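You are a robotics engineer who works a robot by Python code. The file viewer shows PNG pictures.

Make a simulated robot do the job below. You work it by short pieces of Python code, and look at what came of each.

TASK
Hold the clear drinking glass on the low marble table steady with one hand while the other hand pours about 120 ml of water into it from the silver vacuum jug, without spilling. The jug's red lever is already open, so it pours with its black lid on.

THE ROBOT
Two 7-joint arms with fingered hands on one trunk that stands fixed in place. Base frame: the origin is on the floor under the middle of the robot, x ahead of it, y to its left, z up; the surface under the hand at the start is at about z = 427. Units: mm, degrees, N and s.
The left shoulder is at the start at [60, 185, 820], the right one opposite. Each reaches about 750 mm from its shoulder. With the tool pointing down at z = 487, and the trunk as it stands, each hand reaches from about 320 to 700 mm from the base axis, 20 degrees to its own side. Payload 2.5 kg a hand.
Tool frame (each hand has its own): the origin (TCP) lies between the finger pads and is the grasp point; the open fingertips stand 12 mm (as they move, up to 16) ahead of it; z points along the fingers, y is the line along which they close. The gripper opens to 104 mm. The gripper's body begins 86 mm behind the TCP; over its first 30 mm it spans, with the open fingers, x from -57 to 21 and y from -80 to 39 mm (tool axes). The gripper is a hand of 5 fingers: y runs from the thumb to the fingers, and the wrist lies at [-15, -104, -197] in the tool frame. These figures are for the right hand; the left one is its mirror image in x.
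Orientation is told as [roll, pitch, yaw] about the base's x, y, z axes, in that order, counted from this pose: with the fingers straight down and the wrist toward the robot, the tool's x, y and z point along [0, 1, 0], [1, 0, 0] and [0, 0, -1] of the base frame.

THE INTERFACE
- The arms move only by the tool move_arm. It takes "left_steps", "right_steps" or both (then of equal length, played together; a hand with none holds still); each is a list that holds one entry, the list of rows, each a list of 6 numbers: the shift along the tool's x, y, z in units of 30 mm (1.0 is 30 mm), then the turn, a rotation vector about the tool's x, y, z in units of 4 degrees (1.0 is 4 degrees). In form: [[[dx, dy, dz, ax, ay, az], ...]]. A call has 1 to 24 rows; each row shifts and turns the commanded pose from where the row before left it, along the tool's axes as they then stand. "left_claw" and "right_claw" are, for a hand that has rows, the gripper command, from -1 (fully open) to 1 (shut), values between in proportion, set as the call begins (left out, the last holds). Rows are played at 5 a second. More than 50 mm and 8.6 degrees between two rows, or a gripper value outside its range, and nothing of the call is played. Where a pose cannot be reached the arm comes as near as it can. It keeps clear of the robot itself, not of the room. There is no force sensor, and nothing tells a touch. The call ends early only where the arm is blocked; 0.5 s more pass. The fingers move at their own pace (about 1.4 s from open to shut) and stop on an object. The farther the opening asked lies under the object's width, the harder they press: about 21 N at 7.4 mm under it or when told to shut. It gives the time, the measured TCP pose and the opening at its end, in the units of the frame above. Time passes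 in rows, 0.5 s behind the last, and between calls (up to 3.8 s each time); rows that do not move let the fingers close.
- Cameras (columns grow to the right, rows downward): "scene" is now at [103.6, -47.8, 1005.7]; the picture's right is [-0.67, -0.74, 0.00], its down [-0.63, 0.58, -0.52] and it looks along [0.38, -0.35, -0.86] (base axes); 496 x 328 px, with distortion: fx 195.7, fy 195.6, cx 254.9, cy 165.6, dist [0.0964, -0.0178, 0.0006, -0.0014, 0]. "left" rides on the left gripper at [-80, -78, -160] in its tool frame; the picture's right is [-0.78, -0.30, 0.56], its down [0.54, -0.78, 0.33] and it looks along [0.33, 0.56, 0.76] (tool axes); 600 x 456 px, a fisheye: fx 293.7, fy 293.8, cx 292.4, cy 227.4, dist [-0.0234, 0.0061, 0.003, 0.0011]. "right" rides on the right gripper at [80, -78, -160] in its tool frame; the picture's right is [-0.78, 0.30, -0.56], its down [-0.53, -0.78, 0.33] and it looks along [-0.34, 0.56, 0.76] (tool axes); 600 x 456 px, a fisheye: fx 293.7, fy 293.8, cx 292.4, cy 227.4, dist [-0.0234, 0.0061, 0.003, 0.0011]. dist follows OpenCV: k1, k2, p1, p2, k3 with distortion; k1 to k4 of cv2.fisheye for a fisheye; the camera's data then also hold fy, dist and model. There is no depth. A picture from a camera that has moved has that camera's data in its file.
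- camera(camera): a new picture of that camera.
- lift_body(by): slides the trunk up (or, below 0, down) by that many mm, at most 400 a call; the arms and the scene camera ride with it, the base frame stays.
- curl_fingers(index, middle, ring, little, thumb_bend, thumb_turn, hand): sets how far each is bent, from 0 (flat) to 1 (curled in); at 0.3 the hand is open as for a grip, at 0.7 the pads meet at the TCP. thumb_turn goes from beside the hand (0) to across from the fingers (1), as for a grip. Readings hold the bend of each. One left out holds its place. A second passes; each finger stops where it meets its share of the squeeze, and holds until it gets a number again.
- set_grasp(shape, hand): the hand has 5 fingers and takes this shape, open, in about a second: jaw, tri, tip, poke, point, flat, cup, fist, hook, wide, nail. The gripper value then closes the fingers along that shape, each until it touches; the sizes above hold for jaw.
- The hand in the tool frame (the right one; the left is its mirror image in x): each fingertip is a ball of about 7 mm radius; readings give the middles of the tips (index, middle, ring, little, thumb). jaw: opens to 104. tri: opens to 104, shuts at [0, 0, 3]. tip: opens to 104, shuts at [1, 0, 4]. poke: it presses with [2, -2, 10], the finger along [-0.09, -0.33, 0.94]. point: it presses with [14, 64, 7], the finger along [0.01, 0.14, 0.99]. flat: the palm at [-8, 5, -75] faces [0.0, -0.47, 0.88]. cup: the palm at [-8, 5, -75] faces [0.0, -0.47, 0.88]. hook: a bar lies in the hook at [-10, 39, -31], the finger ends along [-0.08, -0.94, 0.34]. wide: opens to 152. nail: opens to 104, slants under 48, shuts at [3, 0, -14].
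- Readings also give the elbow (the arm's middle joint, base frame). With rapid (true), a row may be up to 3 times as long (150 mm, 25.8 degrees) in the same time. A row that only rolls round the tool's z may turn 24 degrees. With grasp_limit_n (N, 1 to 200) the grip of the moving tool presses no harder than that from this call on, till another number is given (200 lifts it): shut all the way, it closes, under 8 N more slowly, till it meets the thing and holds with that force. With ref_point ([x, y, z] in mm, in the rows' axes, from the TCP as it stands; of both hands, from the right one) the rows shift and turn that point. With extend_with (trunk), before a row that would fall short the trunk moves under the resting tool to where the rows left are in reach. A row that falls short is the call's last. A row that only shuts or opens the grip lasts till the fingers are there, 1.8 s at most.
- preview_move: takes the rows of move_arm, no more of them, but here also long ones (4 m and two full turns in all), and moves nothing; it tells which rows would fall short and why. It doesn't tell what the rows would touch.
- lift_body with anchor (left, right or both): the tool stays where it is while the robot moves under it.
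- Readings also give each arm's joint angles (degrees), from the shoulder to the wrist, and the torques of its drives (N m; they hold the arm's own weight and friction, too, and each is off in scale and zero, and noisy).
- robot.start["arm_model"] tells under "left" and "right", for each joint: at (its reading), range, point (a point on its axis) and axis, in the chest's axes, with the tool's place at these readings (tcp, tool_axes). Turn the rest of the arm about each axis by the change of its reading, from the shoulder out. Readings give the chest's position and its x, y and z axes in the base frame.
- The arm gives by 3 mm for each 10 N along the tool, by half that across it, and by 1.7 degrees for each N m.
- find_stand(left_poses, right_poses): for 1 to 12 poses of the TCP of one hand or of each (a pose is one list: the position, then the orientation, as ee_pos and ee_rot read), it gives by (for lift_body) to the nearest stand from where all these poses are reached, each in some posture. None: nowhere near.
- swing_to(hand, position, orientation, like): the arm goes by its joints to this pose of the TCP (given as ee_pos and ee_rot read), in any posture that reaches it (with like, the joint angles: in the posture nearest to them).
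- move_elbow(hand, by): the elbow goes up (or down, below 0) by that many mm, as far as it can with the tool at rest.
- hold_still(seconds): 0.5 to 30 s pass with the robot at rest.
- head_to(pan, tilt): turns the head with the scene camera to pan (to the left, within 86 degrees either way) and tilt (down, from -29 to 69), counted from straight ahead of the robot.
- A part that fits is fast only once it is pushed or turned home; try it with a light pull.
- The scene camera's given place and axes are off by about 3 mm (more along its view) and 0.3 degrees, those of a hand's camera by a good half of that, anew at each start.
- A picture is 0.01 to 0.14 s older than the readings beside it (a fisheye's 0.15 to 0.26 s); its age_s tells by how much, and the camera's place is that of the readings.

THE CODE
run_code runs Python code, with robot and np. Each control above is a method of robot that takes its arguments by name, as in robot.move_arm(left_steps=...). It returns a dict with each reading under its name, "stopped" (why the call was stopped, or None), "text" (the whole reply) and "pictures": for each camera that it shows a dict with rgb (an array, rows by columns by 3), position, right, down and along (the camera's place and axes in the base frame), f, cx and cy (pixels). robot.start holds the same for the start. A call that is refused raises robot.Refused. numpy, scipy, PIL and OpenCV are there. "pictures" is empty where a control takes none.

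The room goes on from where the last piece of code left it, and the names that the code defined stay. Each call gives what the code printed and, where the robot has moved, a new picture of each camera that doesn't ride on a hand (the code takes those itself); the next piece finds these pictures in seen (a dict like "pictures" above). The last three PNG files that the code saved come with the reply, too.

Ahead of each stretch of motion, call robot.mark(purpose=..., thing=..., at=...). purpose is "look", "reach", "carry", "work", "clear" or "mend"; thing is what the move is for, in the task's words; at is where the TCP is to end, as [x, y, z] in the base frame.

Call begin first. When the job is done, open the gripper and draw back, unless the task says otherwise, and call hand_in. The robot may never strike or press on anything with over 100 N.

Request:
begin()

```text
The code runs in /workdir/runs/start0.
t: 0.0
left_ee_pos: [459.9, -22.8, 767.1]
left_ee_rot: [0.1, 0.2, 0.0]
left_gripper_width: 103.7
left_shape: jaw
left_bend: [0.3, 0.3, 0.3, 0.3, 0.3, 0.97]
left_fingertips: [[-5.6, 57.8, 2.7], [11.4, 58.5, 4.5], [27.8, 59.7, 0.2], [42.3, 57.1, -18.9], [-0.5, -58.5, 2.1]]
left_joint angles: [94.8, 11.4, -64.1, 96.8, 58.9, -109.5, 72.5]
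left_joint torques: [6.74, 1.12, 4.03, 0.81, -0.44, 0.29, 0.29]
left_elbow: [328.5, 222.0, 851.1]
right_ee_pos: [383.7, -356.4, 829.2]
right_ee_rot: [0.1, 0.1, 0.0]
right_gripper_width: 103.5
right_shape: jaw
right_bend: [0.3, 0.3, 0.3, 0.3, 0.3, 0.97]
right_fingertips: [[5.9, 58.4, 3.1], [-11.2, 58.7, 3.8], [-27.7, 59.3, 0.8], [-43.1, 56.8, -19.1], [-0.2, -58.5, 1.7]]
right_joint angles: [14.0, 110.0, 16.4, 104.7, 106.0, -78.0, 19.8]
right_joint torques: [2.34, 5.32, 5.34, -1.57, -0.22, 0.98, -0.14]
right_elbow: [54.0, -438.5, 922.5]
trunk travel left (down, up): [-375.0, 475.0]
chest position: [2.4, -1.0, 821.2]
chest axes: [[1.0, -0.0002, -0.0031], [0.0002, 1.0, 0.0019], [0.0031, -0.0019, 1.0]]
head pan, tilt: [-42.3, 58.7]
at 0 s; pictures: scene
```

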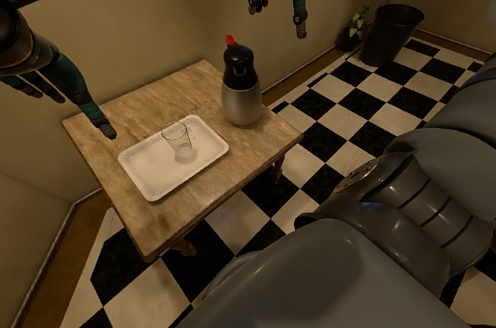

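```python
import cv2, json
from PIL import Image
print(robot.start.keys())
print(json.dumps(robot.start["arm_model"], default=lambda o: np.array(o).tolist()))
P={}
for c in ['scene','left','right']:
    r=robot.camera(camera=c)
    p=r['pictures'][c]
    P[c]=p
    print(c,{k:v for k,v in p.items() if k!='rgb'})
    im=Image.fromarray(p['rgb'])
    s=3 if c=='scene' else 2
    im.resize((im.width*s,im.height*s),Image.BICUBIC).save(f'{c}0.png')
```

```text
dict_keys(['stopped', 'text', 't', 'left_ee_pos', 'left_ee_rot', 'left_gripper_width', 'left_shape', 'left_bend', 'left_fingertips', 'left_joint angles', 'left_joint torques', 'left_elbow', 'right_ee_pos', 'right_ee_rot', 'right_gripper_width', 'right_shape', 'right_bend', 'right_fingertips', 'right_joint angles', 'right_joint torques', 'right_elbow', 'trunk travel left (down, up)', 'chest position', 'chest axes', 'head pan, tilt', 'pictures', 'arm_model'])
{"left": {"at": [94.85, 11.43, -64.09, 96.75, 58.93, -109.47, 72.5], "range": [[-66.0, 170.0], [-23.0, 147.0], [-147.0, 147.0], [2.0, 144.0], [-164.0, 164.0], [-115.0, 115.0], [-172.0, 172.0]], "point": [[57.4, 126.4, -0.1], [57.4, 186.6, -0.2], [136.5, 202.6, 6.7], [323.8, 222.5, 31.9], [345.5, 151.1, 70.5], [349.5, -4.6, 146.7], [382.8, -4.8, 102.9]], "axis": [[0.0, -1.0, 0.0019], [-0.0876, 0.0019, 0.9962], [-0.9764, -0.1983, -0.0855], [0.1651, -0.43, -0.8876], [-0.0235, 0.898, -0.4394], [-0.7593, -0.3019, -0.5764], [-0.6053, 0.0024, 0.796]], "slides": [false, false, false, false, false, false, false], "tcp": [454.8, -20.2, -50.0], "tool_axes": [[0.0004, 1.0, -0.0027], [1.0, -0.0004, 0.0043], [0.0043, -0.0027, -1.0]]}, "right": {"at": [13.99, 109.98, 16.4, 104.69, 105.99, -78.01, 19.81], "range": [[-66.0, 170.0], [-23.0, 147.0], [-147.0, 147.0], [2.0, 144.0], [-164.0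, 164.0], [-115.0, 115.0], [-172.0, 172.0]], "point": [[57.4, -123.2, 0.4], [57.4, -183.4, 0.5], [50.6, -259.5, 27.5], [52.1, -435.1, 100.3], [124.9, -425.6, 141.1], [273.7, -368.0, 209.0], [307.0, -368.1, 165.3]], "axis": [[0.0, -1.0, 0.0019], [-0.9696, -0.0005, -0.2448], [-0.0836, -0.9392, 0.3331], [-0.4945, 0.3293, 0.8044], [0.8581, 0.3323, 0.3914], [0.2693, -0.9403, 0.2081], [0.606, -0.0025, -0.7955]], "slides": [false, false, false, false, false, false, false], "tcp": [379.2, -353.6, 12.3], "tool_axes": [[0.0003, 1.0, -0.0029], [1.0, -0.0003, 0.0052], [0.0052, -0.0029, -1.0]]}}
scene {'position': array([ 103.6,  -47.8, 1005.7]), 'right': array([-6.730e-01, -7.396e-01,  7.000e-04]), 'down': array([-0.6334,  0.5759, -0.5168]), 'along': array([ 0.3818, -0.3483, -0.8561]), 'f': 195.7, 'cx': 254.9, 'cy': 165.6, 'fy': 195.6, 'dist': array([ 0.0964, -0.0178,  0.0006, -0.0014,  0.    ]), 'model': 'radial', 'age_s': 0.036}
left {'position': array([ 381.2, -102.9,  927.8]), 'right': array([-0.2981, -0.7755, -0.5565]), 'down': array([-0.7769,  0.5359, -0.3304]), 'along': array([ 0.5545,  0.3339, -0.7623]), 'f': 293.7, 'cx': 292.4, 'cy': 227.4, 'fy': 293.8, 'dist': array([-0.0234,  0.0061,  0.003 ,  0.0011]), 'model': 'fisheye', 'age_s': 0.258}
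right {'position': array([ 307.7, -276.8,  988.6]), 'right': array([ 0.2966, -0.7779,  0.5541]), 'down': array([-0.7778, -0.5334, -0.3325]), 'along': array([ 0.5542, -0.3324, -0.7632]), 'f': 293.7, 'cx': 292.4, 'cy': 227.4, 'fy': 293.8, 'dist': array([-0.0234,  0.0061,  0.003 ,  0.0011]), 'model': 'fisheye', 'age_s': 0.159}
at 0 s; pictures: scene0.png, left0.png, right0.png
```

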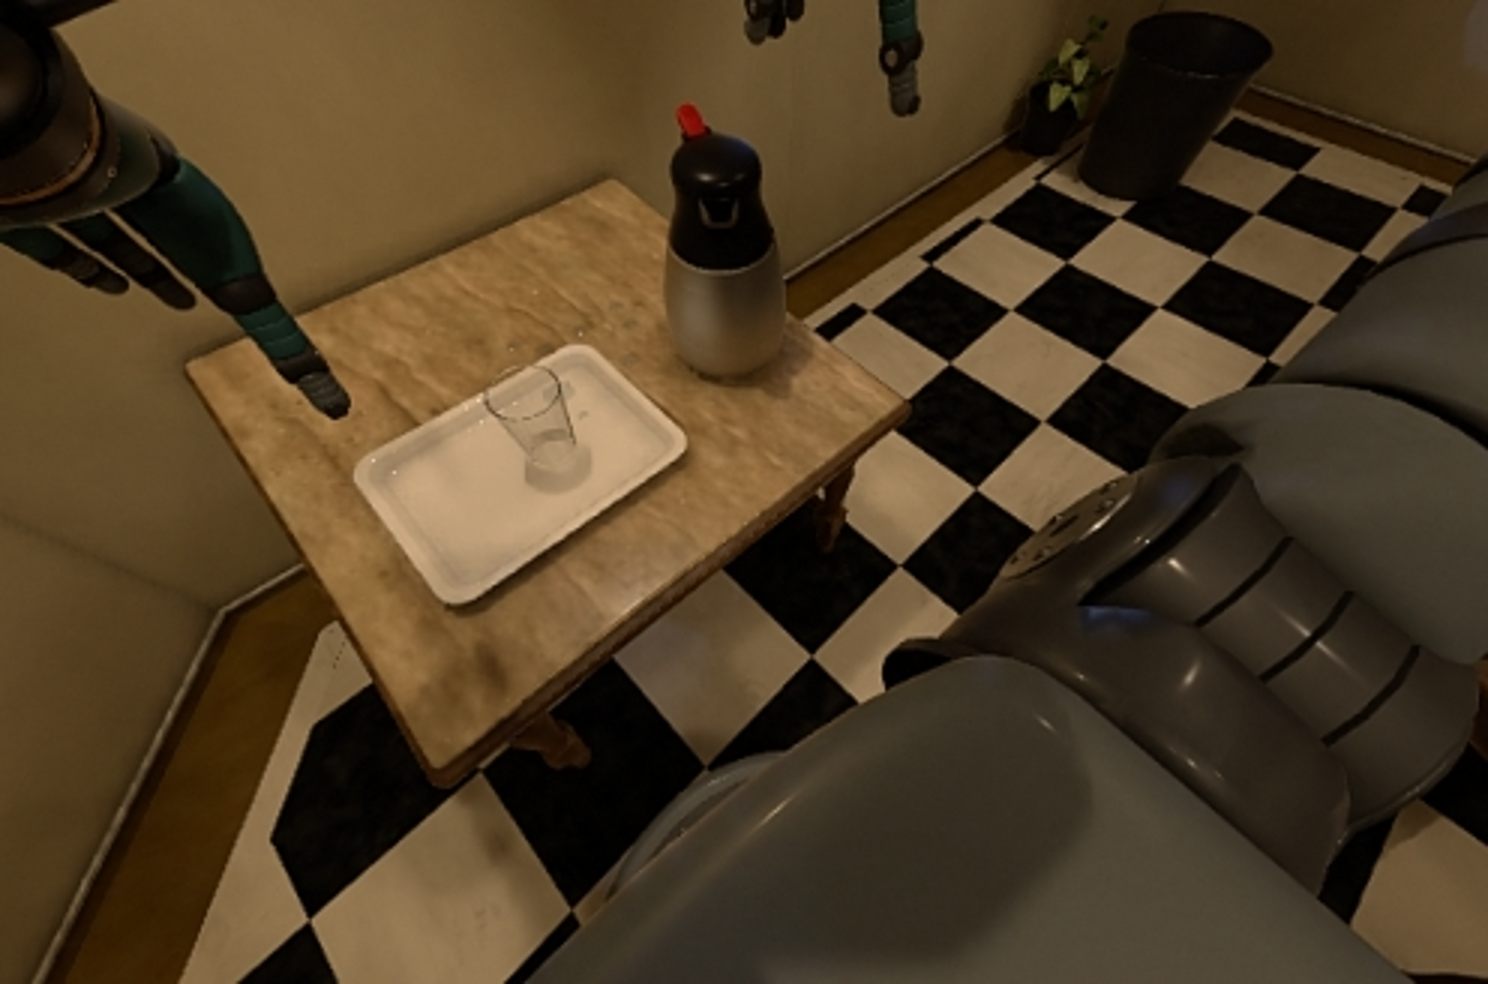

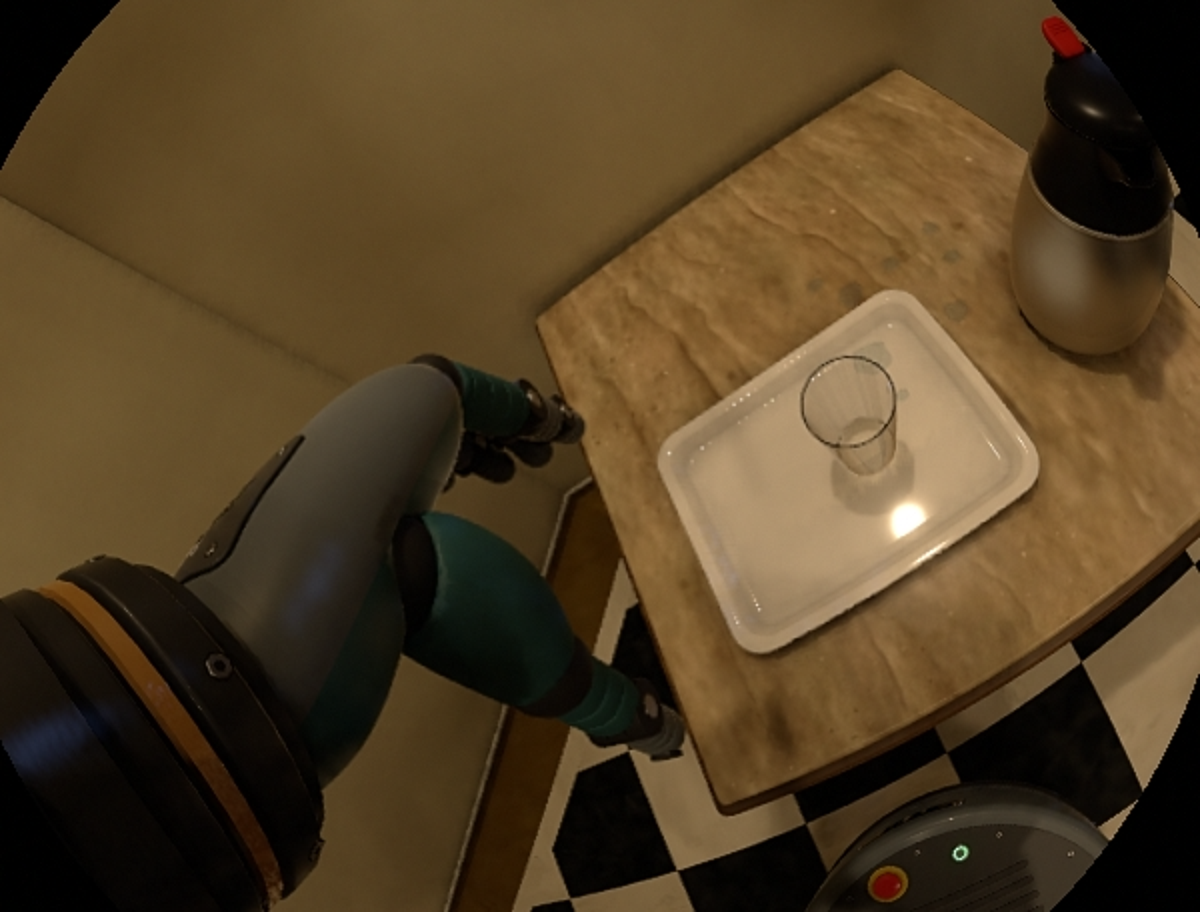

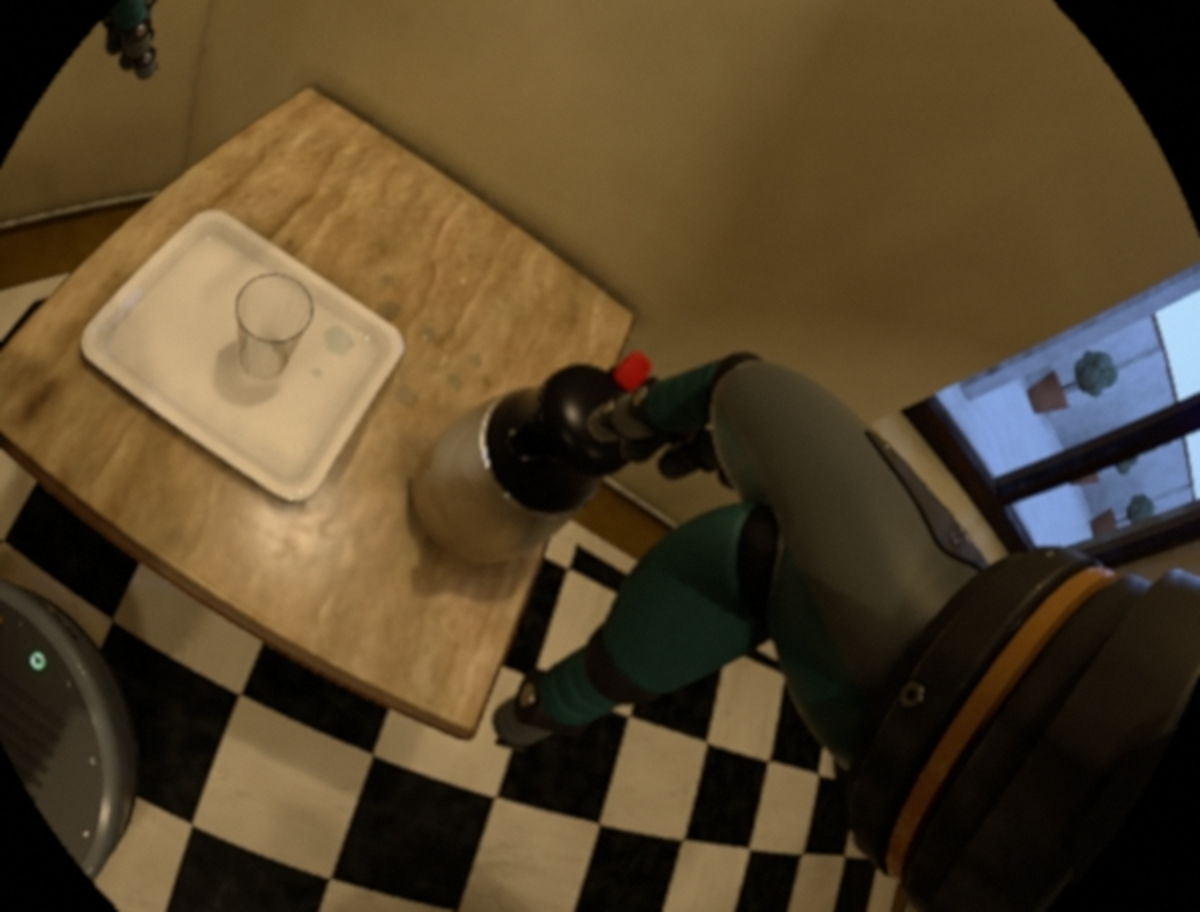

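```python
from scipy.spatial.transform import Rotation as Rot
from scipy.optimize import least_squares
def Kmat(p): return np.array([[p['f'],0,p['cx']],[0,p.get('fy',p['f']),p['cy']],[0,0,1.]])
def Rcam(p):
    R=np.array([p['right'],p['down'],p['along']],float)
    u,_,v=np.linalg.svd(R); return u@v
def proj(p,X):
    X=np.atleast_2d(np.array(X,float))
    c=(X-np.array(p['position']))@Rcam(p).T
    d=np.array(p['dist'],float)
    if p['model']=='fisheye':
        r=np.hypot(c[:,0],c[:,1]); th=np.arctan2(r,c[:,2])
        td=th*(1+d[0]*th**2+d[1]*th**4+d[2]*th**6+d[3]*th**8)
        s=td/np.maximum(r,1e-9)
        x=c[:,0]*s;y=c[:,1]*s
    else:
        a=c[:,0]/c[:,2];b=c[:,1]/c[:,2];r2=a*a+b*b
        k=1+d[0]*r2+d[1]*r2**2+d[4]*r2**3
        x=a*k+2*d[2]*a*b+d[3]*(r2+2*a*a); y=b*k+d[2]*(r2+2*b*b)+2*d[3]*a*b
    return np.stack([p['f']*x+p['cx'],p['fy']*y+p['cy']],1)
def ray(p,uv):
    pt=np.array(uv,float).reshape(1,1,2)
    if p['model']=='fisheye':
        x=(uv[0]-p['cx'])/p['f'];y=(uv[1]-p['cy'])/p['fy'];td=np.hypot(x,y);th=td;d=p['dist']
        for _ in range(20): th=td/(1+d[0]*th**2+d[1]*th**4+d[2]*th**6+d[3]*th**8)
        c=np.array([x/td*np.sin(th),y/td*np.sin(th),np.cos(th)])
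    else:
        n=cv2.undistortPointsIter(pt,Kmat(p),np.array(p['dist'],float),None,None,(3,100,1e-9)).ravel()
        c=np.array([n[0],n[1],1.]);c/=np.linalg.norm(c)
    return np.array(p['position'],float),Rcam(p).T@c
def onz(p,uv,z):
    o,d=ray(p,uv);return o+d*(z-o[2])/d[2]
def tri(obs):
    A=np.zeros((3,3));b=np.zeros(3)
    rs=[ray(p,uv) for p,uv in obs]
    for o,d in rs:
        M=np.eye(3)-np.outer(d,d);A+=M;b+=M@o
    X=np.linalg.solve(A,b)
    return X.round(1),[round(float(np.linalg.norm(np.cross(X-o,d))),1) for o,d in rs]
def crop(p,box,s,name,gamma=1.0,pts=None,grid=10,rgb=None):
    x0,y0,x1,y1=box
    a=(p['rgb'] if rgb is None else rgb)[y0:y1,x0:x1].astype(np.float32)/255
    a=cv2.resize(a,None,fx=s,fy=s,interpolation=cv2.INTER_CUBIC)
    a=(np.clip(a,0,1)**gamma*255).astype(np.uint8).copy()
    if grid:
        for x in range((x0//grid+1)*grid,x1,grid):
            X=int((x-x0+.5)*s);cv2.line(a,(X,0),(X,8),(0,255,255),1);cv2.putText(a,str(x),(X-12,20),0,.38,(0,255,255),1)
        for y in range((y0//grid+1)*grid,y1,grid):
            Y=int((y-y0+.5)*s);cv2.line(a,(0,Y),(8,Y),(0,255,255),1);cv2.putText(a,str(y),(10,Y+4),0,.38,(0,255,255),1)
    if pts is not None:
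        for q,col in pts:
            for u,v in proj(p,q):
                if np.isfinite(u) and abs(u)<5000 and abs(v)<5000: cv2.circle(a,(int((u-x0+.5)*s),int((v-y0+.5)*s)),1,col,-1)
    if name: Image.fromarray(a).save(name)
    return a
# average several stills to lower the grain
def avg(c,n=6):
    ps=[robot.camera(camera=c)['pictures'][c] for _ in range(n)]
    p=dict(ps[-1]);p['rgb']=np.mean([q['rgb'].astype(np.float32) for q in ps],0);return p
for c in P: P[c]=avg(c)
crop(P['scene'],(200,25,290,135),9,'a.png',.5)
crop(P['left'],(480,0,600,190),6,'b.png',.5)
crop(P['right'],(195,165,345,295),8,'c.png',.5)
```

```text
at 0 s; pictures: a.png, b.png, c.png
```

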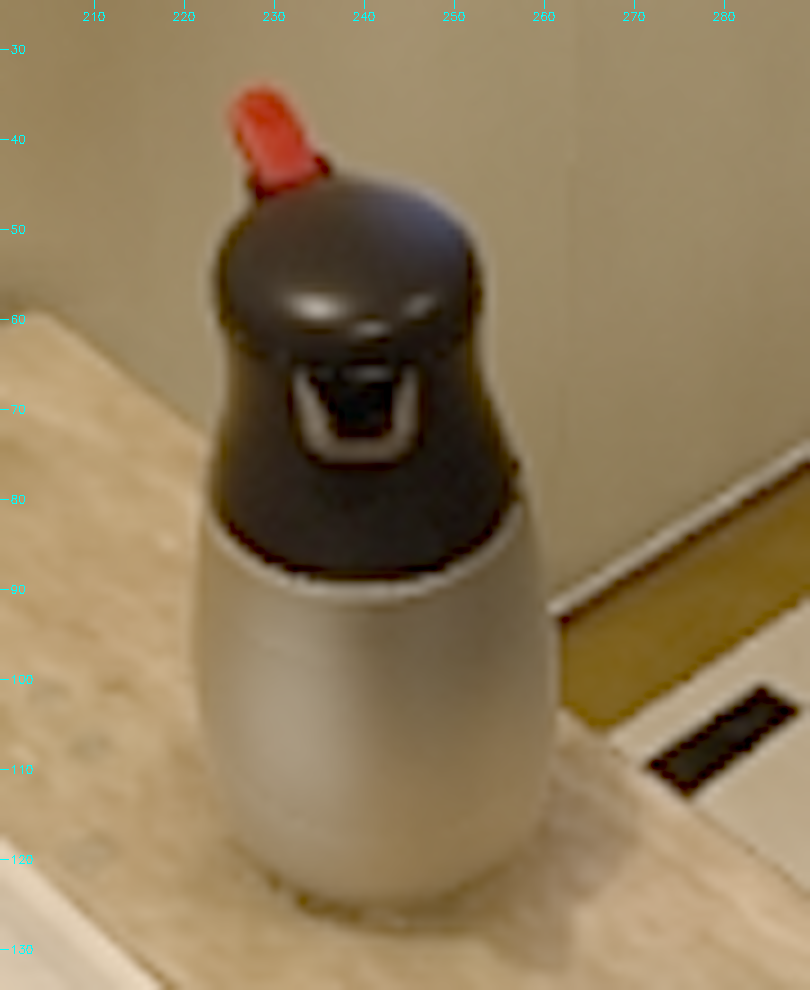

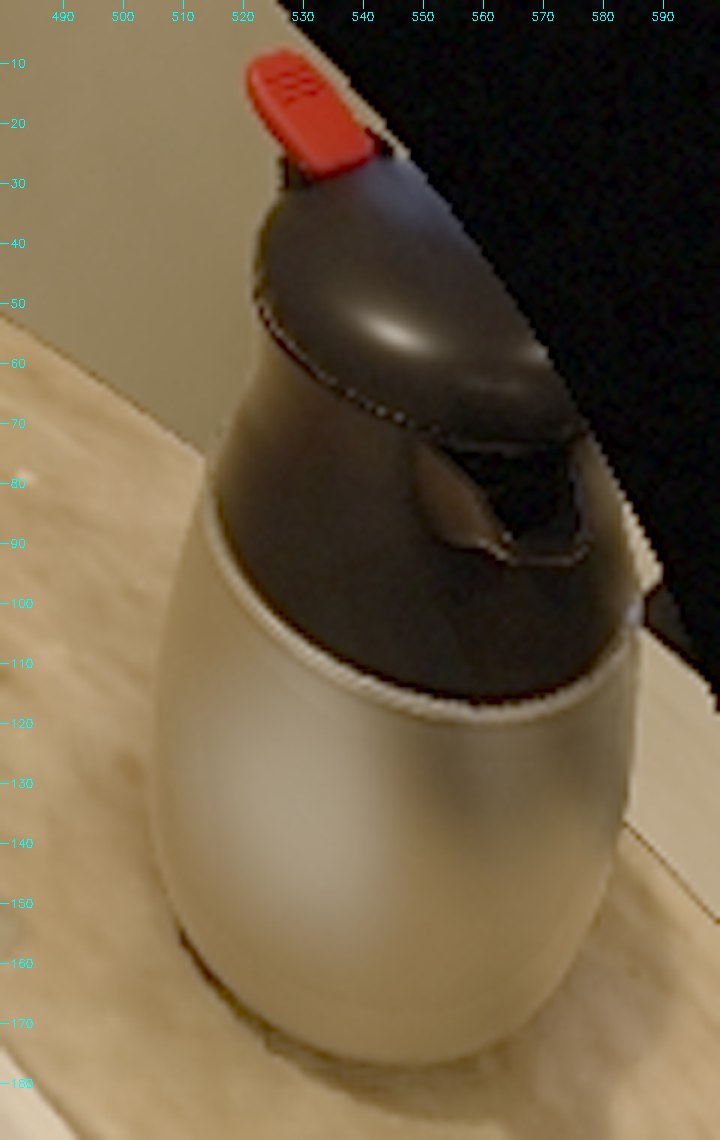

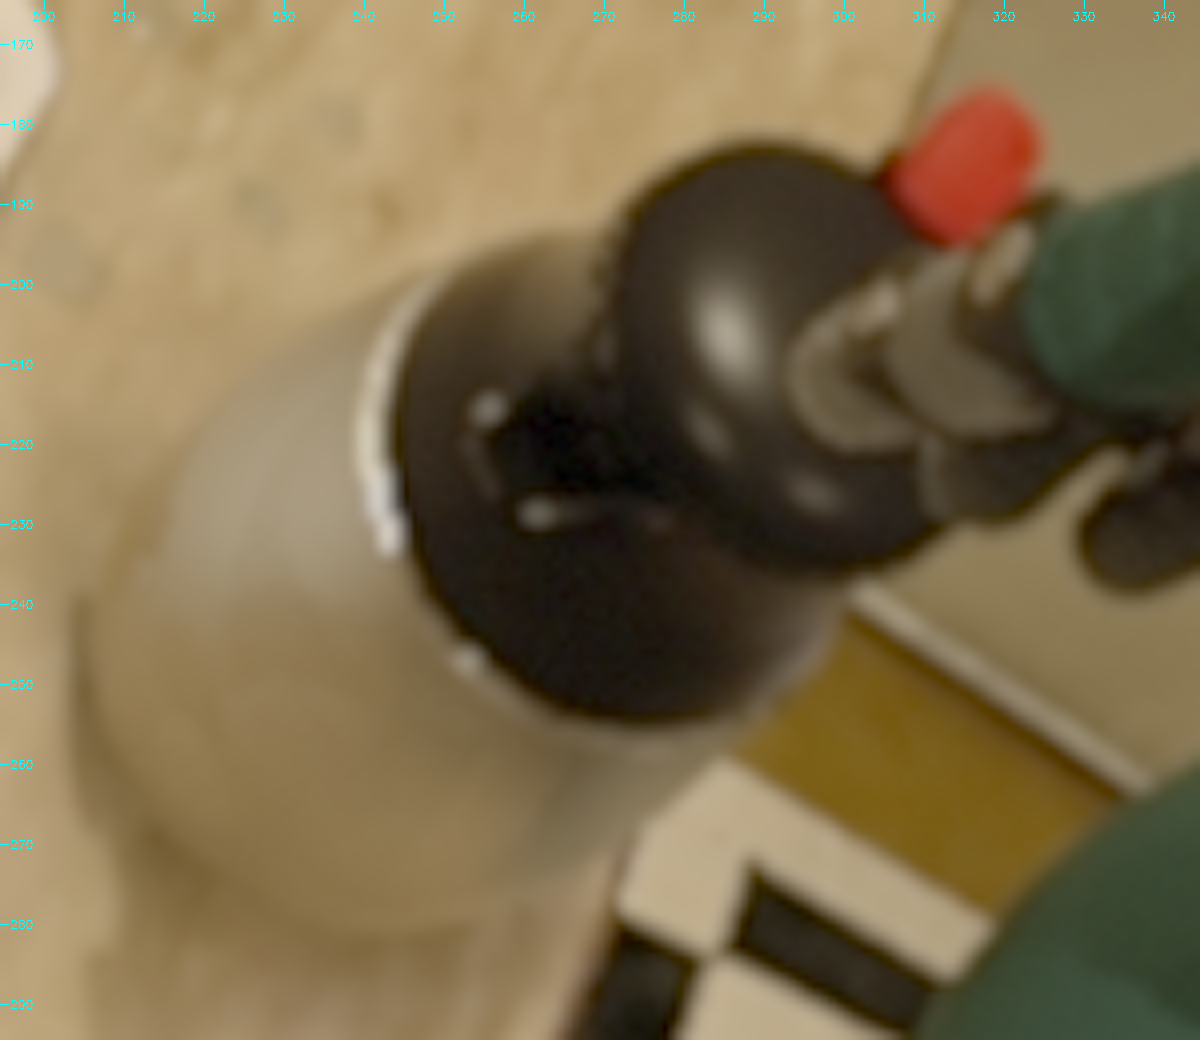

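```python
S,L,Rr=P['scene'],P['left'],P['right']
def s3(x,y): return (x/3-1/3,y/3-1/3)
def s2(x,y): return (x/2-.25,y/2-.25)
print('table far-left',tri([(S,s3(187,363)),(L,s2(537,321)),(Rr,s2(311,87))]))
print('table far-right',tri([(S,s3(612,179)),(L,s2(897,69)),(Rr,s2(634,316))]))
print('table near-left',tri([(S,s3(437,770)),(L,s2(722,806))]))
print('table near-right',tri([(S,s3(908,403)),(Rr,s2(471,730))]))
print('lever tip',tri([(S,(228,34.7)),(L,(525,8.5)),(Rr,(321,177.5))]))
print('lever base',tri([(S,(232,44.5)),(L,(536,27)),(Rr,(310,191))]))
print('spout lip',tri([(S,(239.5,75.3)),(L,(570,93)),(Rr,(254.5,223))]))
print('glass rim c',tri([(S,s3(523,393)),(L,s2(849,401)),(Rr,s2(274,307))]))
print('glass base c',tri([(S,s3(552,451)),(L,s2(866,447)),(Rr,s2(263,356))]))
crop(S,(150,110,210,170),14,'a.png',1)
crop(L,(385,165,470,265),10,'b.png',1)
crop(Rr,(100,125,180,210),11,'c.png',1)
```

```text
table far-left (array([994.3, 114.8, 418.9]), [1.2, 4.6, 3.4])
table far-right (array([ 988.2, -514.4,  422.3]), [2.7, 3.4, 2.7])
table near-left (array([349.3, 114. , 427.4]), [0.3, 0.3])
table near-right (array([ 354.1, -521.7,  409.6]), [4.0, 4.0])
lever tip (array([ 631.2, -420.7,  692.5]), [0.6, 1.3, 1.9])
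lever base (array([ 612.1, -418.9,  673.1]), [0.8, 2.5, 1.8])
spout lip (array([ 518.4, -367. ,  650.1]), [2.6, 2.9, 3.7])
glass rim c (array([ 579.1, -141.7,  529.3]), [1.2, 3.2, 2.8])
glass base c (array([ 581.4, -139.8,  427.7]), [1.2, 3.7, 4.2])
at 0 s; pictures: a.png, b.png, c.png
```

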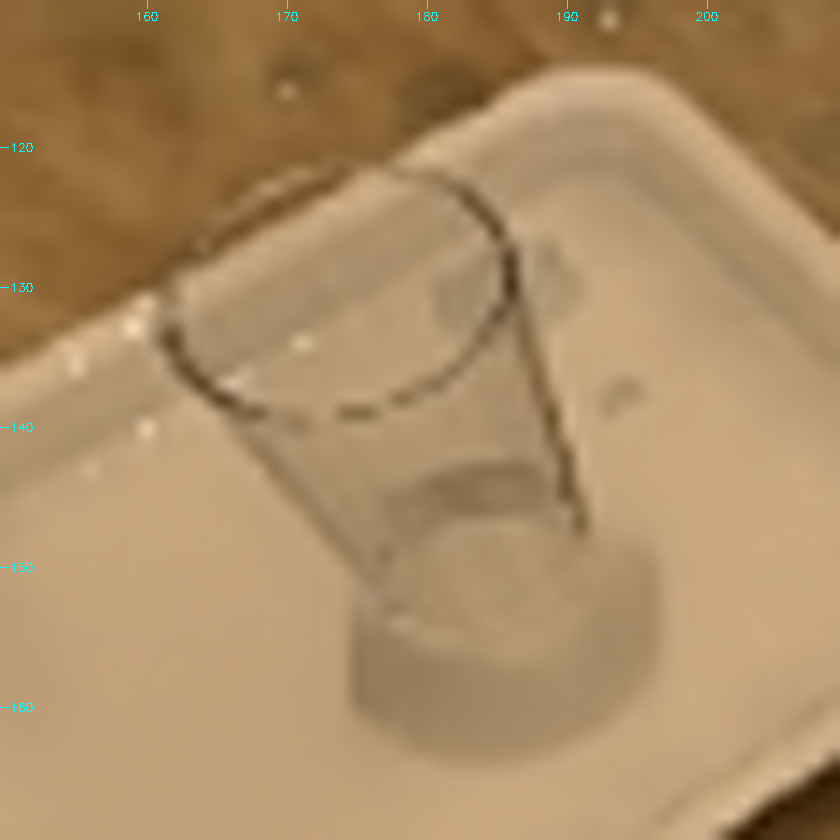

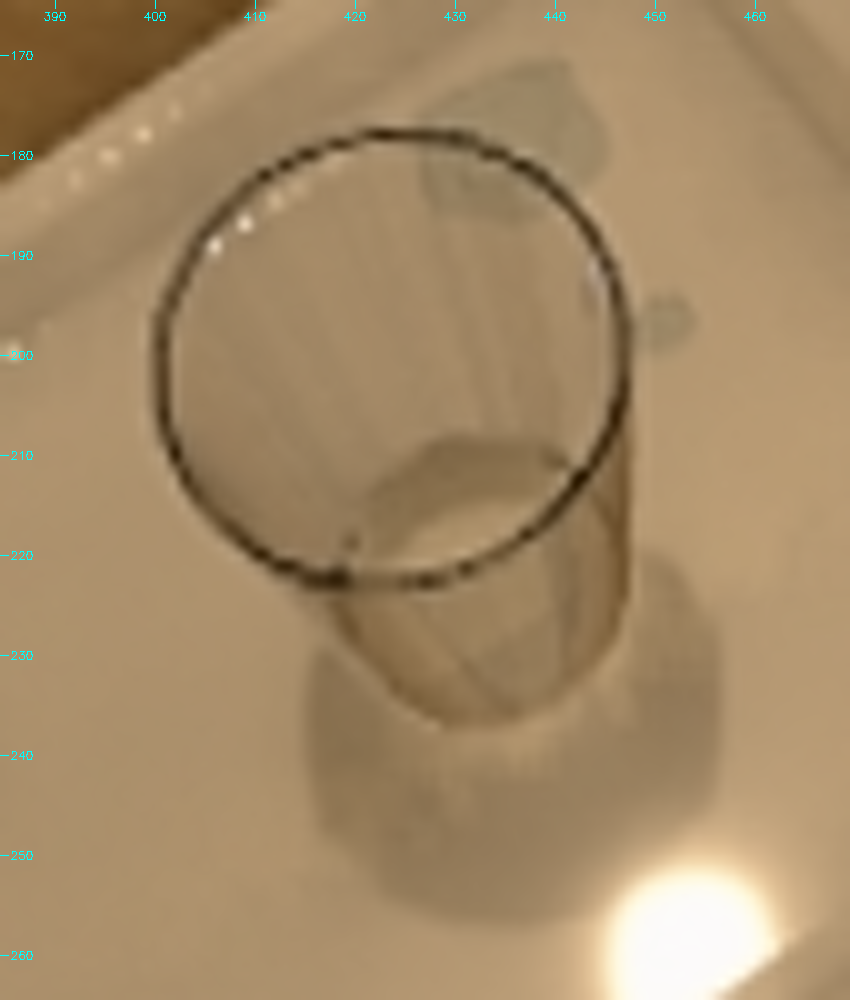

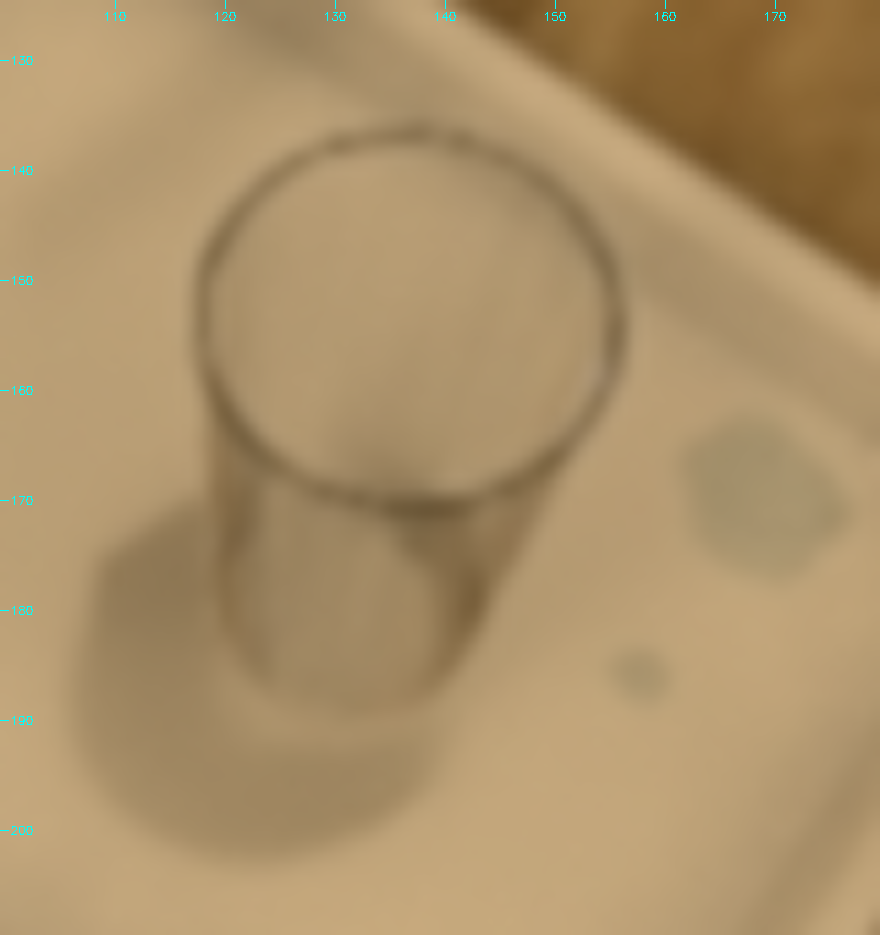

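```python
def cp(box,s,X,Y): return (box[0]+X/s-.5, box[1]+Y/s-.5)
# glass rim points
gS=[cp((150,110),14,*q) for q in [(168,335),(200,385),(250,413),(300,422),(360,413),(400,402),(440,385),(490,338),(513,270),(495,215),(450,180),(380,168),(290,180),(205,245)]]
gL=[cp((385,165),10,*q) for q in [(160,370),(180,280),(240,195),(310,153),(400,134),(500,154),(580,215),(622,320),(615,410),(575,480),(500,548),(400,583),(330,578),(250,543),(185,470)]]
gR=[cp((100,125),11,*q) for q in [(202,310),(220,240),(270,180),(340,145),(420,134),(500,158),(570,210),(612,290),(605,380),(560,450),(490,495),(420,510),(340,497),(270,460),(220,400)]]
def circ_res(p,pts,c,r):
    return [np.hypot(*(onz(p,q,c[2])[:2]-c[:2]))-r for q in pts]
f=lambda v: np.r_[circ_res(S,gS,v[:3],v[3]),circ_res(L,gL,v[:3],v[3]),circ_res(Rr,gR,v[:3],v[3])]
o=least_squares(f,[580,-141,530,37]);print('rim',o.x,np.std(o.fun))
for n,p,g in [('S',S,gS),('L',L,gL),('R',Rr,gR)]:
    for z in (525,530,535):
        o=least_squares(lambda v:circ_res(p,g,np.r_[v[:2],z],v[2]),[580,-141,37]);print(n,z,o.x.round(1),np.std(o.fun).round(2))
# jug ring between steel and black
jS=[cp((200,25),9,*q) for q in [(212,505),(240,545),(290,570),(360,580),(430,572),(480,548),(512,505)]]
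jL=[cp((480,0),6,*q) for q in [(215,480),(228,545),(280,618),(350,672),(420,698),(490,706),(560,692),(610,655)]]
jR=[cp((195,165),8,*q) for q in [(440,290),(408,350),(392,430),(398,520),(430,600),(490,668),(560,712),(640,728),(720,715)]]
f=lambda v: np.r_[circ_res(S,jS,v[:3],v[3]),circ_res(L,jL,v[:3],v[3]),circ_res(Rr,jR,v[:3],v[3])]
o=least_squares(f,[575,-395,590,55]);print('jug ring',o.x,np.std(o.fun))
JC=o.x[:2]
# silhouettes: each ray gives (z, r) of closest approach
def sil(p,uv,C):
    o,d=ray(p,uv);t=((C-o[:2])@d[:2])/(d[:2]@d[:2]);X=o+t*d
    return round(X[2],0),round(np.hypot(*(X[:2]-C)),1)
print('S left',[sil(S,cp((200,25),9,*q),JC) for q in [(213,280),(226,350),(222,410),(210,480),(198,560),(193,640),(200,720),(220,800)]])
print('S right',[sil(S,cp((200,25),9,*q),JC) for q in [(483,270),(480,340),(492,400),(520,465),(545,560),(559,640),(561,720),(551,800)]])
print('L left',[sil(L,cp((480,0),6,*q),JC) for q in [(254,270),(258,350),(230,410),(205,470),(172,580),(155,690),(152,790),(165,890)]])
print('L right',[sil(L,cp((480,0),6,*q),JC) for q in [(615,490),(640,600),(638,700),(628,810),(603,910)]])
```

```text
rim [ 578.63035307 -141.69835088  531.39870121   36.25099616] 1.5615133874212597
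S 525 [ 585.7 -142.7   37.1] 0.62
S 530 [ 580.7 -141.7   36.7] 0.61
S 535 [ 575.7 -140.7   36.3] 0.6
L 525 [ 579.4 -141.3   36.7] 0.2
L 530 [ 576.9 -140.8   36.2] 0.19
L 535 [ 574.5 -140.4   35.8] 0.19
R 525 [ 584.5 -141.1   36.6] 0.31
R 530 [ 581.6 -142.6   36.2] 0.31
R 535 [ 578.6 -144.    35.8] 0.31
jug ring [ 578.07840321 -412.81564645  584.05482098   55.2961405 ] 2.9002319170146666
S left [(np.float64(662.0), np.float64(45.0)), (np.float64(639.0), np.float64(44.0)), (np.float64(618.0), np.float64(48.4)), (np.float64(593.0), np.float64(56.5)), (np.float64(562.0), np.float64(65.8)), (np.float64(527.0), np.float64(73.2)), (np.float64(488.0), np.float64(76.4)), (np.float64(443.0), np.float64(74.3))]
S right [(np.float64(662.0), np.float64(44.7)), (np.float64(639.0), np.float64(43.4)), (np.float64(617.0), np.float64(47.5)), (np.float64(593.0), np.float64(57.7)), (np.float64(555.0), np.float64(67.9)), (np.float64(518.0), np.float64(74.5)), (np.float64(478.0), np.float64(76.6)), (np.float64(432.0), np.float64(73.5))]
L left [(np.float64(655.0), np.float64(43.5)), (np.float64(631.0), np.float64(43.2)), (np.float64(611.0), np.float64(50.7)), (np.float64(591.0), np.float64(57.8)), (np.float64(550.0), np.float64(67.6)), (np.float64(503.0), np.float64(72.9)), (np.float64(455.0), np.float64(73.5)), (np.float64(399.0), np.float64(67.3))]
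L right [(np.float64(619.0), np.float64(49.5)), (np.float64(591.0), np.float64(62.1)), (np.float64(560.0), np.float64(69.1)), (np.float64(521.0), np.float64(76.4)), (np.float64(477.0), np.float64(80.3))]
at 0 s; pictures: none, as the robot has not moved
```

```python
AM=robot.start['arm_model']
R0=np.array([[0,1,0],[1,0,0],[0,0,-1.]]).T
def rpy2R(r): return Rot.from_euler('xyz',r,degrees=True).as_matrix()@R0
def R2rpy(R): return Rot.from_matrix(R@R0.T).as_euler('xyz',degrees=True)
def rv(ax,deg): ax=np.array(ax,float);return Rot.from_rotvec(ax/np.linalg.norm(ax)*np.radians(deg)).as_matrix()
def fk(h,q,chest,full=False):
    m=AM[h];R=np.eye(3);t=np.zeros(3);pts=[]
    for i in range(7):
        p=np.array(m['point'][i]);pts.append(R@p+t+chest)
        Ri=rv(m['axis'][i],q[i]-m['at'][i])
        t=t+R@(p-Ri@p);R=R@Ri
    T=np.array(m['tool_axes']).T
    out=(R@np.array(m['tcp'])+t+chest,R@T)
    return out+(np.array(pts),) if full else out
def ik(h,p,R,chest,q0,w=0.02):
    rg=np.array(AM[h]['range']);q0=np.clip(q0,rg[:,0]+1.01,rg[:,1]-1.01)
    def f(q):
        a,B=fk(h,q,chest);return np.r_[a-p,3*np.degrees(Rot.from_matrix(B@R.T).as_rotvec()),w*(q-q0)]
    o=least_squares(f,q0,bounds=(rg[:,0]+1,rg[:,1]-1),max_nfev=60)
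    return o.x,np.linalg.norm(o.fun[:6])
st=robot.start;ch0=np.array(st['chest position'])
for h in('left','right'):
    a,B,pts=fk(h,st[h+'_joint angles'],ch0,True);print(h,a.round(1),R2rpy(B).round(1),st[h+'_ee_pos'],np.linalg.norm(pts[3]-pts[1]),np.linalg.norm(pts[5]-pts[3]))
    for e in (2,10,20,30):
        q=np.array(st[h+'_joint angles']);q[3]=e;pts=fk(h,q,ch0,True)[2];print(e,np.linalg.norm(pts[5]-pts[1]).round(1),end='; ')
    print()
# jug profile
from scipy.interpolate import PchipInterpolator
ZS=np.array([427,440,470,510,550,585,610,635,652,665,675])
obs=[(S,cp((200,25),9,*q)) for q in [(213,280),(226,350),(222,410),(210,480),(198,560),(193,640),(200,720),(220,800),(260,865),(320,900),(390,912),(460,897),(520,855),(483,270),(480,340),(492,400),(520,465),(545,560),(559,640),(561,720),(551,800),(230,222),(350,176),(420,186),(465,220)]]
obs+=[(L,cp((480,0),6,*q)) for q in [(254,270),(258,350),(230,410),(205,470),(172,580),(155,690),(152,790),(165,890),(200,970),(260,1025),(330,1055),(410,1065),(490,1045),(560,985),(615,490),(640,600),(638,700),(628,810),(603,910),(270,210)]]
obs+=[(Rr,cp((195,165),8,*q)) for q in [(760,142),(660,180),(560,230),(450,255),(330,315),(200,420),(110,560),(88,660),(120,780),(220,885),(380,935),(520,895),(640,830),(780,715),(840,630),(850,568),(930,540),(850,160)]]
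rays=[ray(p,q) for p,q in obs]
zz=np.linspace(427,675,250)
def fres(v):
    C=v[:2];Rz=PchipInterpolator(ZS,v[2:])(zz);out=[]
    for o,d in rays:
        X=o[None]+((zz-o[2])/d[2])[:,None]*d[None];out.append(np.min(np.hypot(X[:,0]-C[0],X[:,1]-C[1])-Rz))
    return np.r_[out,0.05*(v[2:]-r0)]
r0=np.array([55,64,70,71,67,58,48,42,44,40,22.])
o=least_squares(fres,np.r_[578,-412,r0]);print(o.x.round(1),o.fun.round(1))
```

```text
left [457.  -21.3 770.8] [-0.1 -0.2 -0.1] [459.9, -22.8, 767.1] 270.71789811129923 255.76148942554812
2 525.6; 10 526.4; 20 523.9; 30 517.4; 
right [ 381.6 -354.5  833.6] [-0.2 -0.3  0. ] [383.7, -356.4, 829.2] 270.8154722315548 255.78244683476157
2 525.7; 10 526.6; 20 524.0; 30 517.5; 
[ 576.5 -412.2   64.    71.9   75.3   74.    67.8   59.8   50.4   42.7
   41.7   43.8   32.2] [ 1.6  2.   0.3 -1.5  0.1  1.   1.7  0.9  0.4 -0.4 -0.5 -0.4 -0.2  0.3
  0.5 -1.8 -1.1 -0.1  0.3  0.7  0.9  1.2 -0.9  1.7  0.3  1.4 -0.1 -0.8
 -1.2 -0.6 -0.7 -0.7  1.1  4.2  3.8  2.   1.2  1.5  2.8 -0.7  1.1  0.8
  1.7  3.8 -2.1 -1.  -1.2  0.5  0.3 -1.1 -2.8 -4.4 -3.2 -3.3 -4.4 -2.1
 -2.6 -1.6  2.   3.  -2.4 -1.6  0.6  0.4  0.4  0.3  0.2  0.   0.1  0.1
  0.  -0.1  0.2  0.5]
at 0 s; pictures: none, as the robot has not moved
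```

```python
JC=np.array([576.5,-412.2]);GC=np.array([578.6,-141.5])
def Rside(h,yaw,pitch=0,roll=0):
    # tool z at base yaw; pitch: tilt down about the horizontal axis across the hand's long axis
    z=np.array([np.cos(np.radians(yaw)),np.sin(np.radians(yaw)),0]);x=np.array([0,0,1. if h=='right' else -1.])
    R=np.stack([x,np.cross(z,x),z],1)
    return rv(np.cross([0,0,1],z),pitch)@rv(z,roll)@R
rng=np.random.default_rng(0)
def sols(h,p,R,chest,n=14):
    rg=np.array(AM[h]['range']);out=[]
    for i in range(n):
        q0=np.array(st[h+'_joint angles']) if i==0 else rng.uniform(rg[:,0]*.7,rg[:,1]*.7)
        q,e=ik(h,p,R,chest,q0)
        if e<1.5: out.append(q)
    return out
for dz in(-120,-180):
    ch=ch0+[0,0,dz]
    for yaw in(-40,-55,-70):
        R=Rside('left',yaw,15);p=np.r_[GC,495]
        q,e=ik('left',p,R,ch,np.array([50,20,-40,70,0,0,0.]));pts=fk('left',q,ch,True)[2]
        print(dz,'L',yaw,q.round(0),round(e,1),'elbow',pts[3].round(),'wrist',pts[5].round())
    for yaw in(30,45,55):
        R=Rside('right',yaw,0);p=np.array([665,-471,570])-R@np.array([-10,39,-31])
        q,e=ik('right',p,R,ch,np.array([50,40,40,50,0,0,0.]));pts=fk('right',q,ch,True)[2]
        print(dz,'R',yaw,q.round(0),round(e,1),'elbow',pts[3].round(),'wrist',pts[5].round())
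for uv,n in [(s2(660,462),'tray fl'),(s2(893,290),'fr'),(s2(1039,465),'nr'),(s2(755,654),'nl')]: print(n,onz(L,uv,447).round())
print(tri([(L,s2(660,462)),(S,s3(355,472)),(Rr,s2(215,210))]),tri([(L,s2(1039,465)),(S,s3(688,440)),(Rr,s2(295,500))]))
```

```text
-120 L -40 [ 24. -22. -37.  72. -59. -48. 138.] 0.1 elbow [177.  73. 484.] wrist [363. -96. 532.]
-120 L -55 [ 20. -22. -24.  80. -31. -31. 101.] 0.1 elbow [162.  76. 475.] wrist [382. -42. 532.]
-120 L -70 [ 23. -22. -12.  78.  15. -32.  51.] 0.0 elbow [175.  80. 480.] wrist [414.   5. 532.]
-120 R 30 [ 47.  13.  44.  57.  53. -39.  17.] 0.0 elbow [ 262. -258.  537.] wrist [ 449. -430.  565.]
-120 R 45 [ 59.  21.  62.  38.  48. -60.  -1.] 0.0 elbow [ 277. -296.  585.] wrist [ 446. -487.  565.]
-120 R 55 [ 67.  36.  48.   8.  63. -60. -13.] 6.7 elbow [ 258. -356.  634.] wrist [ 446. -516.  568.]
-180 L -40 [ 30. -22. -39.  80. -49. -57. 128.] 0.0 elbow [196.  72. 436.] wrist [363. -96. 532.]
-180 L -55 [ 25. -22. -27.  87. -26. -43.  97.] 0.0 elbow [181.  76. 425.] wrist [382. -42. 532.]
-180 L -70 [ 27. -22. -15.  86.   8. -42.  61.] 0.0 elbow [191.  79. 430.] wrist [414.   5. 531.]
-180 R 30 [ 54.  11.  46.  64.  38. -46.  27.] 0.0 elbow [ 281. -249.  499.] wrist [ 449. -430.  565.]
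-180 R 45 [ 62.  20.  54.  48.  45. -62.  12.] 0.0 elbow [ 285. -291.  535.] wrist [ 446. -487.  565.]
-180 R 55 [ 74.  33.  66.  18.  37. -66.  -4.] 0.0 elbow [ 271. -346.  591.] wrist [ 452. -525.  565.]
tray fl [673.  35. 447.]
fr [ 685. -251.  447.]
nr [ 469. -257.  447.]
nl [463.  28. 447.]
(array([694. ,  36.8, 430. ]), [10.6, 2.1, 9.1]) (array([ 467. , -255.1,  457.3]), [1.4, 2.0, 0.6])
at 0 s; pictures: none, as the robot has not moved
```

```python
from scipy.spatial.transform import Slerp
cur=dict(st)
def upd(r,show=True):
    global cur
    cur={**cur,**r}
    if show:
        print('t',r.get('t'),'stopped',r.get('stopped'))
        for h in('left','right'):
            print(h,cur[h+'_ee_pos'],cur[h+'_ee_rot'],'w',cur[h+'_gripper_width'],'q',cur[h+'_joint angles'],'elb',cur[h+'_elbow'])
    return r
def pose(h): return np.array(cur[h+'_ee_pos'],float),rpy2R(cur[h+'_ee_rot'])
def rows_of(ps):
    out=[]
    for (a,A),(b,B) in zip(ps[:-1],ps[1:]):
        out.append(list(np.r_[A.T@(b-a)/30,np.degrees(Rot.from_matrix(A.T@B).as_rotvec())/4].round(5)))
    return [[float(x) for x in r] for r in out]
def ease(n,k=0.6):
    u=np.linspace(0,1,n+1);return (1-k)*u+k*(3*u*u-2*u**3)
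def path(keys,n,k=0.8,us=None):
    # smooth path through key poses
    ps=np.array([p for p,_ in keys]);Rs=Rot.from_matrix(np.array([R for _,R in keys]))
    if us is None:
        d=np.linalg.norm(np.diff(ps,axis=0),axis=1)+3*np.degrees((Rs[:-1].inv()*Rs[1:]).magnitude())+1e-6
        us=np.r_[0,np.cumsum(d)]/d.sum()
    u=np.clip(ease(n,k),0,us[-1])
    pp=PchipInterpolator(us,ps)(u);RR=Slerp(us,Rs)(u).as_matrix()
    return list(zip(pp,RR))
robot.mark(purpose='reach',thing='clear drinking glass and silver vacuum jug',at=[460,-23,637])
upd(robot.lift_body(by=-130))
RL=Rside('left',-62,15);pLg=np.r_[GC,495];pLpre=pLg-75*RL[:,2]
RRp=Rside('right',42,0);pRpre=np.array([505,-545,600.])
lp=path([pose('left'),(pLpre,RL)],18)
a,A=pose('right')
rp=path([(a,A),(pRpre,RRp)],18)
print(robot.preview_move(left_steps=[rows_of(lp)],right_steps=[rows_of(rp)])['text'])
tipsR=np.array([[6,59,3],[-43,57,-19],[0,-60,2]])
for p,R in rp[::3]: print(p.round(),[round(np.hypot(*((p+R@t)[:2]-JC))) for t in tipsR])
print(pLpre)
```

```text
t 2.1 stopped None
left [458.8, -23.8, 636.1] [0.1, 0.3, 0.0] w 103.7 q [94.9, 11.4, -64.1, 96.6, 59.0, -109.5, 72.4] elb [326.9, 220.2, 723.3]
right [384.6, -357.0, 698.2] [0.1, 0.1, 0.0] w 103.5 q [13.6, 110.1, 16.6, 104.4, 106.1, -78.0, 19.7] elb [56.9, -438.8, 793.1]
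every row is in reach
left fingertips at the last pose, as now bent (base frame): [[598.0, -53.0, 522.0], [598.0, -50.0, 505.0], [595.0, -42.0, 489.0], [582.0, -24.0, 480.0], [494.0, -106.0, 516.0]]
right fingertips at the last pose, as now bent (base frame): [[545.0, -585.0, 608.0], [546.0, -585.0, 591.0], [543.0, -588.0, 574.0], [528.0, -599.0, 559.0], [466.0, -499.0, 601.0]]
[ 385. -357.  698.] [146, 135, 258]
[ 396. -374.  689.] [128, 128, 244]
[ 418. -409.  671.] [100, 126, 217]
[ 445. -451.  649.] [95, 140, 185]
[ 472. -493.  627.] [124, 164, 158]
[ 494. -528.  609.] [158, 184, 144]
[ 505. -545.  600.] [177, 194, 140]
[544.58939696 -77.53535876 514.41142838]
at 2 s; pictures: scene
```

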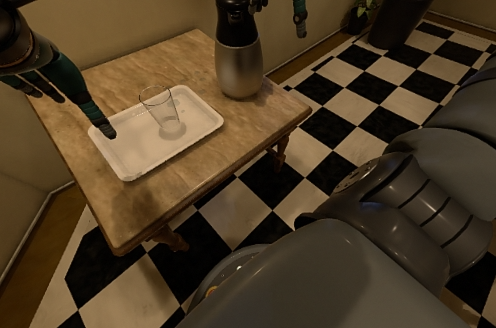

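```python
robot.mark(purpose='look',thing='clear drinking glass and silver vacuum jug',at=[459,-24,636])
upd(robot.head_to(pan=-28,tilt=36),False)
P1={c:avg(c) for c in P}
for c in P1:
    h,w=P1[c]['rgb'].shape[:2]
    crop(P1[c],(0,0,w,h),3 if c=='scene' else 2,f'{c}1.png',.65,grid=50)
```

```text
at 3 s; pictures: scene, scene1.png, left1.png, right1.png
```

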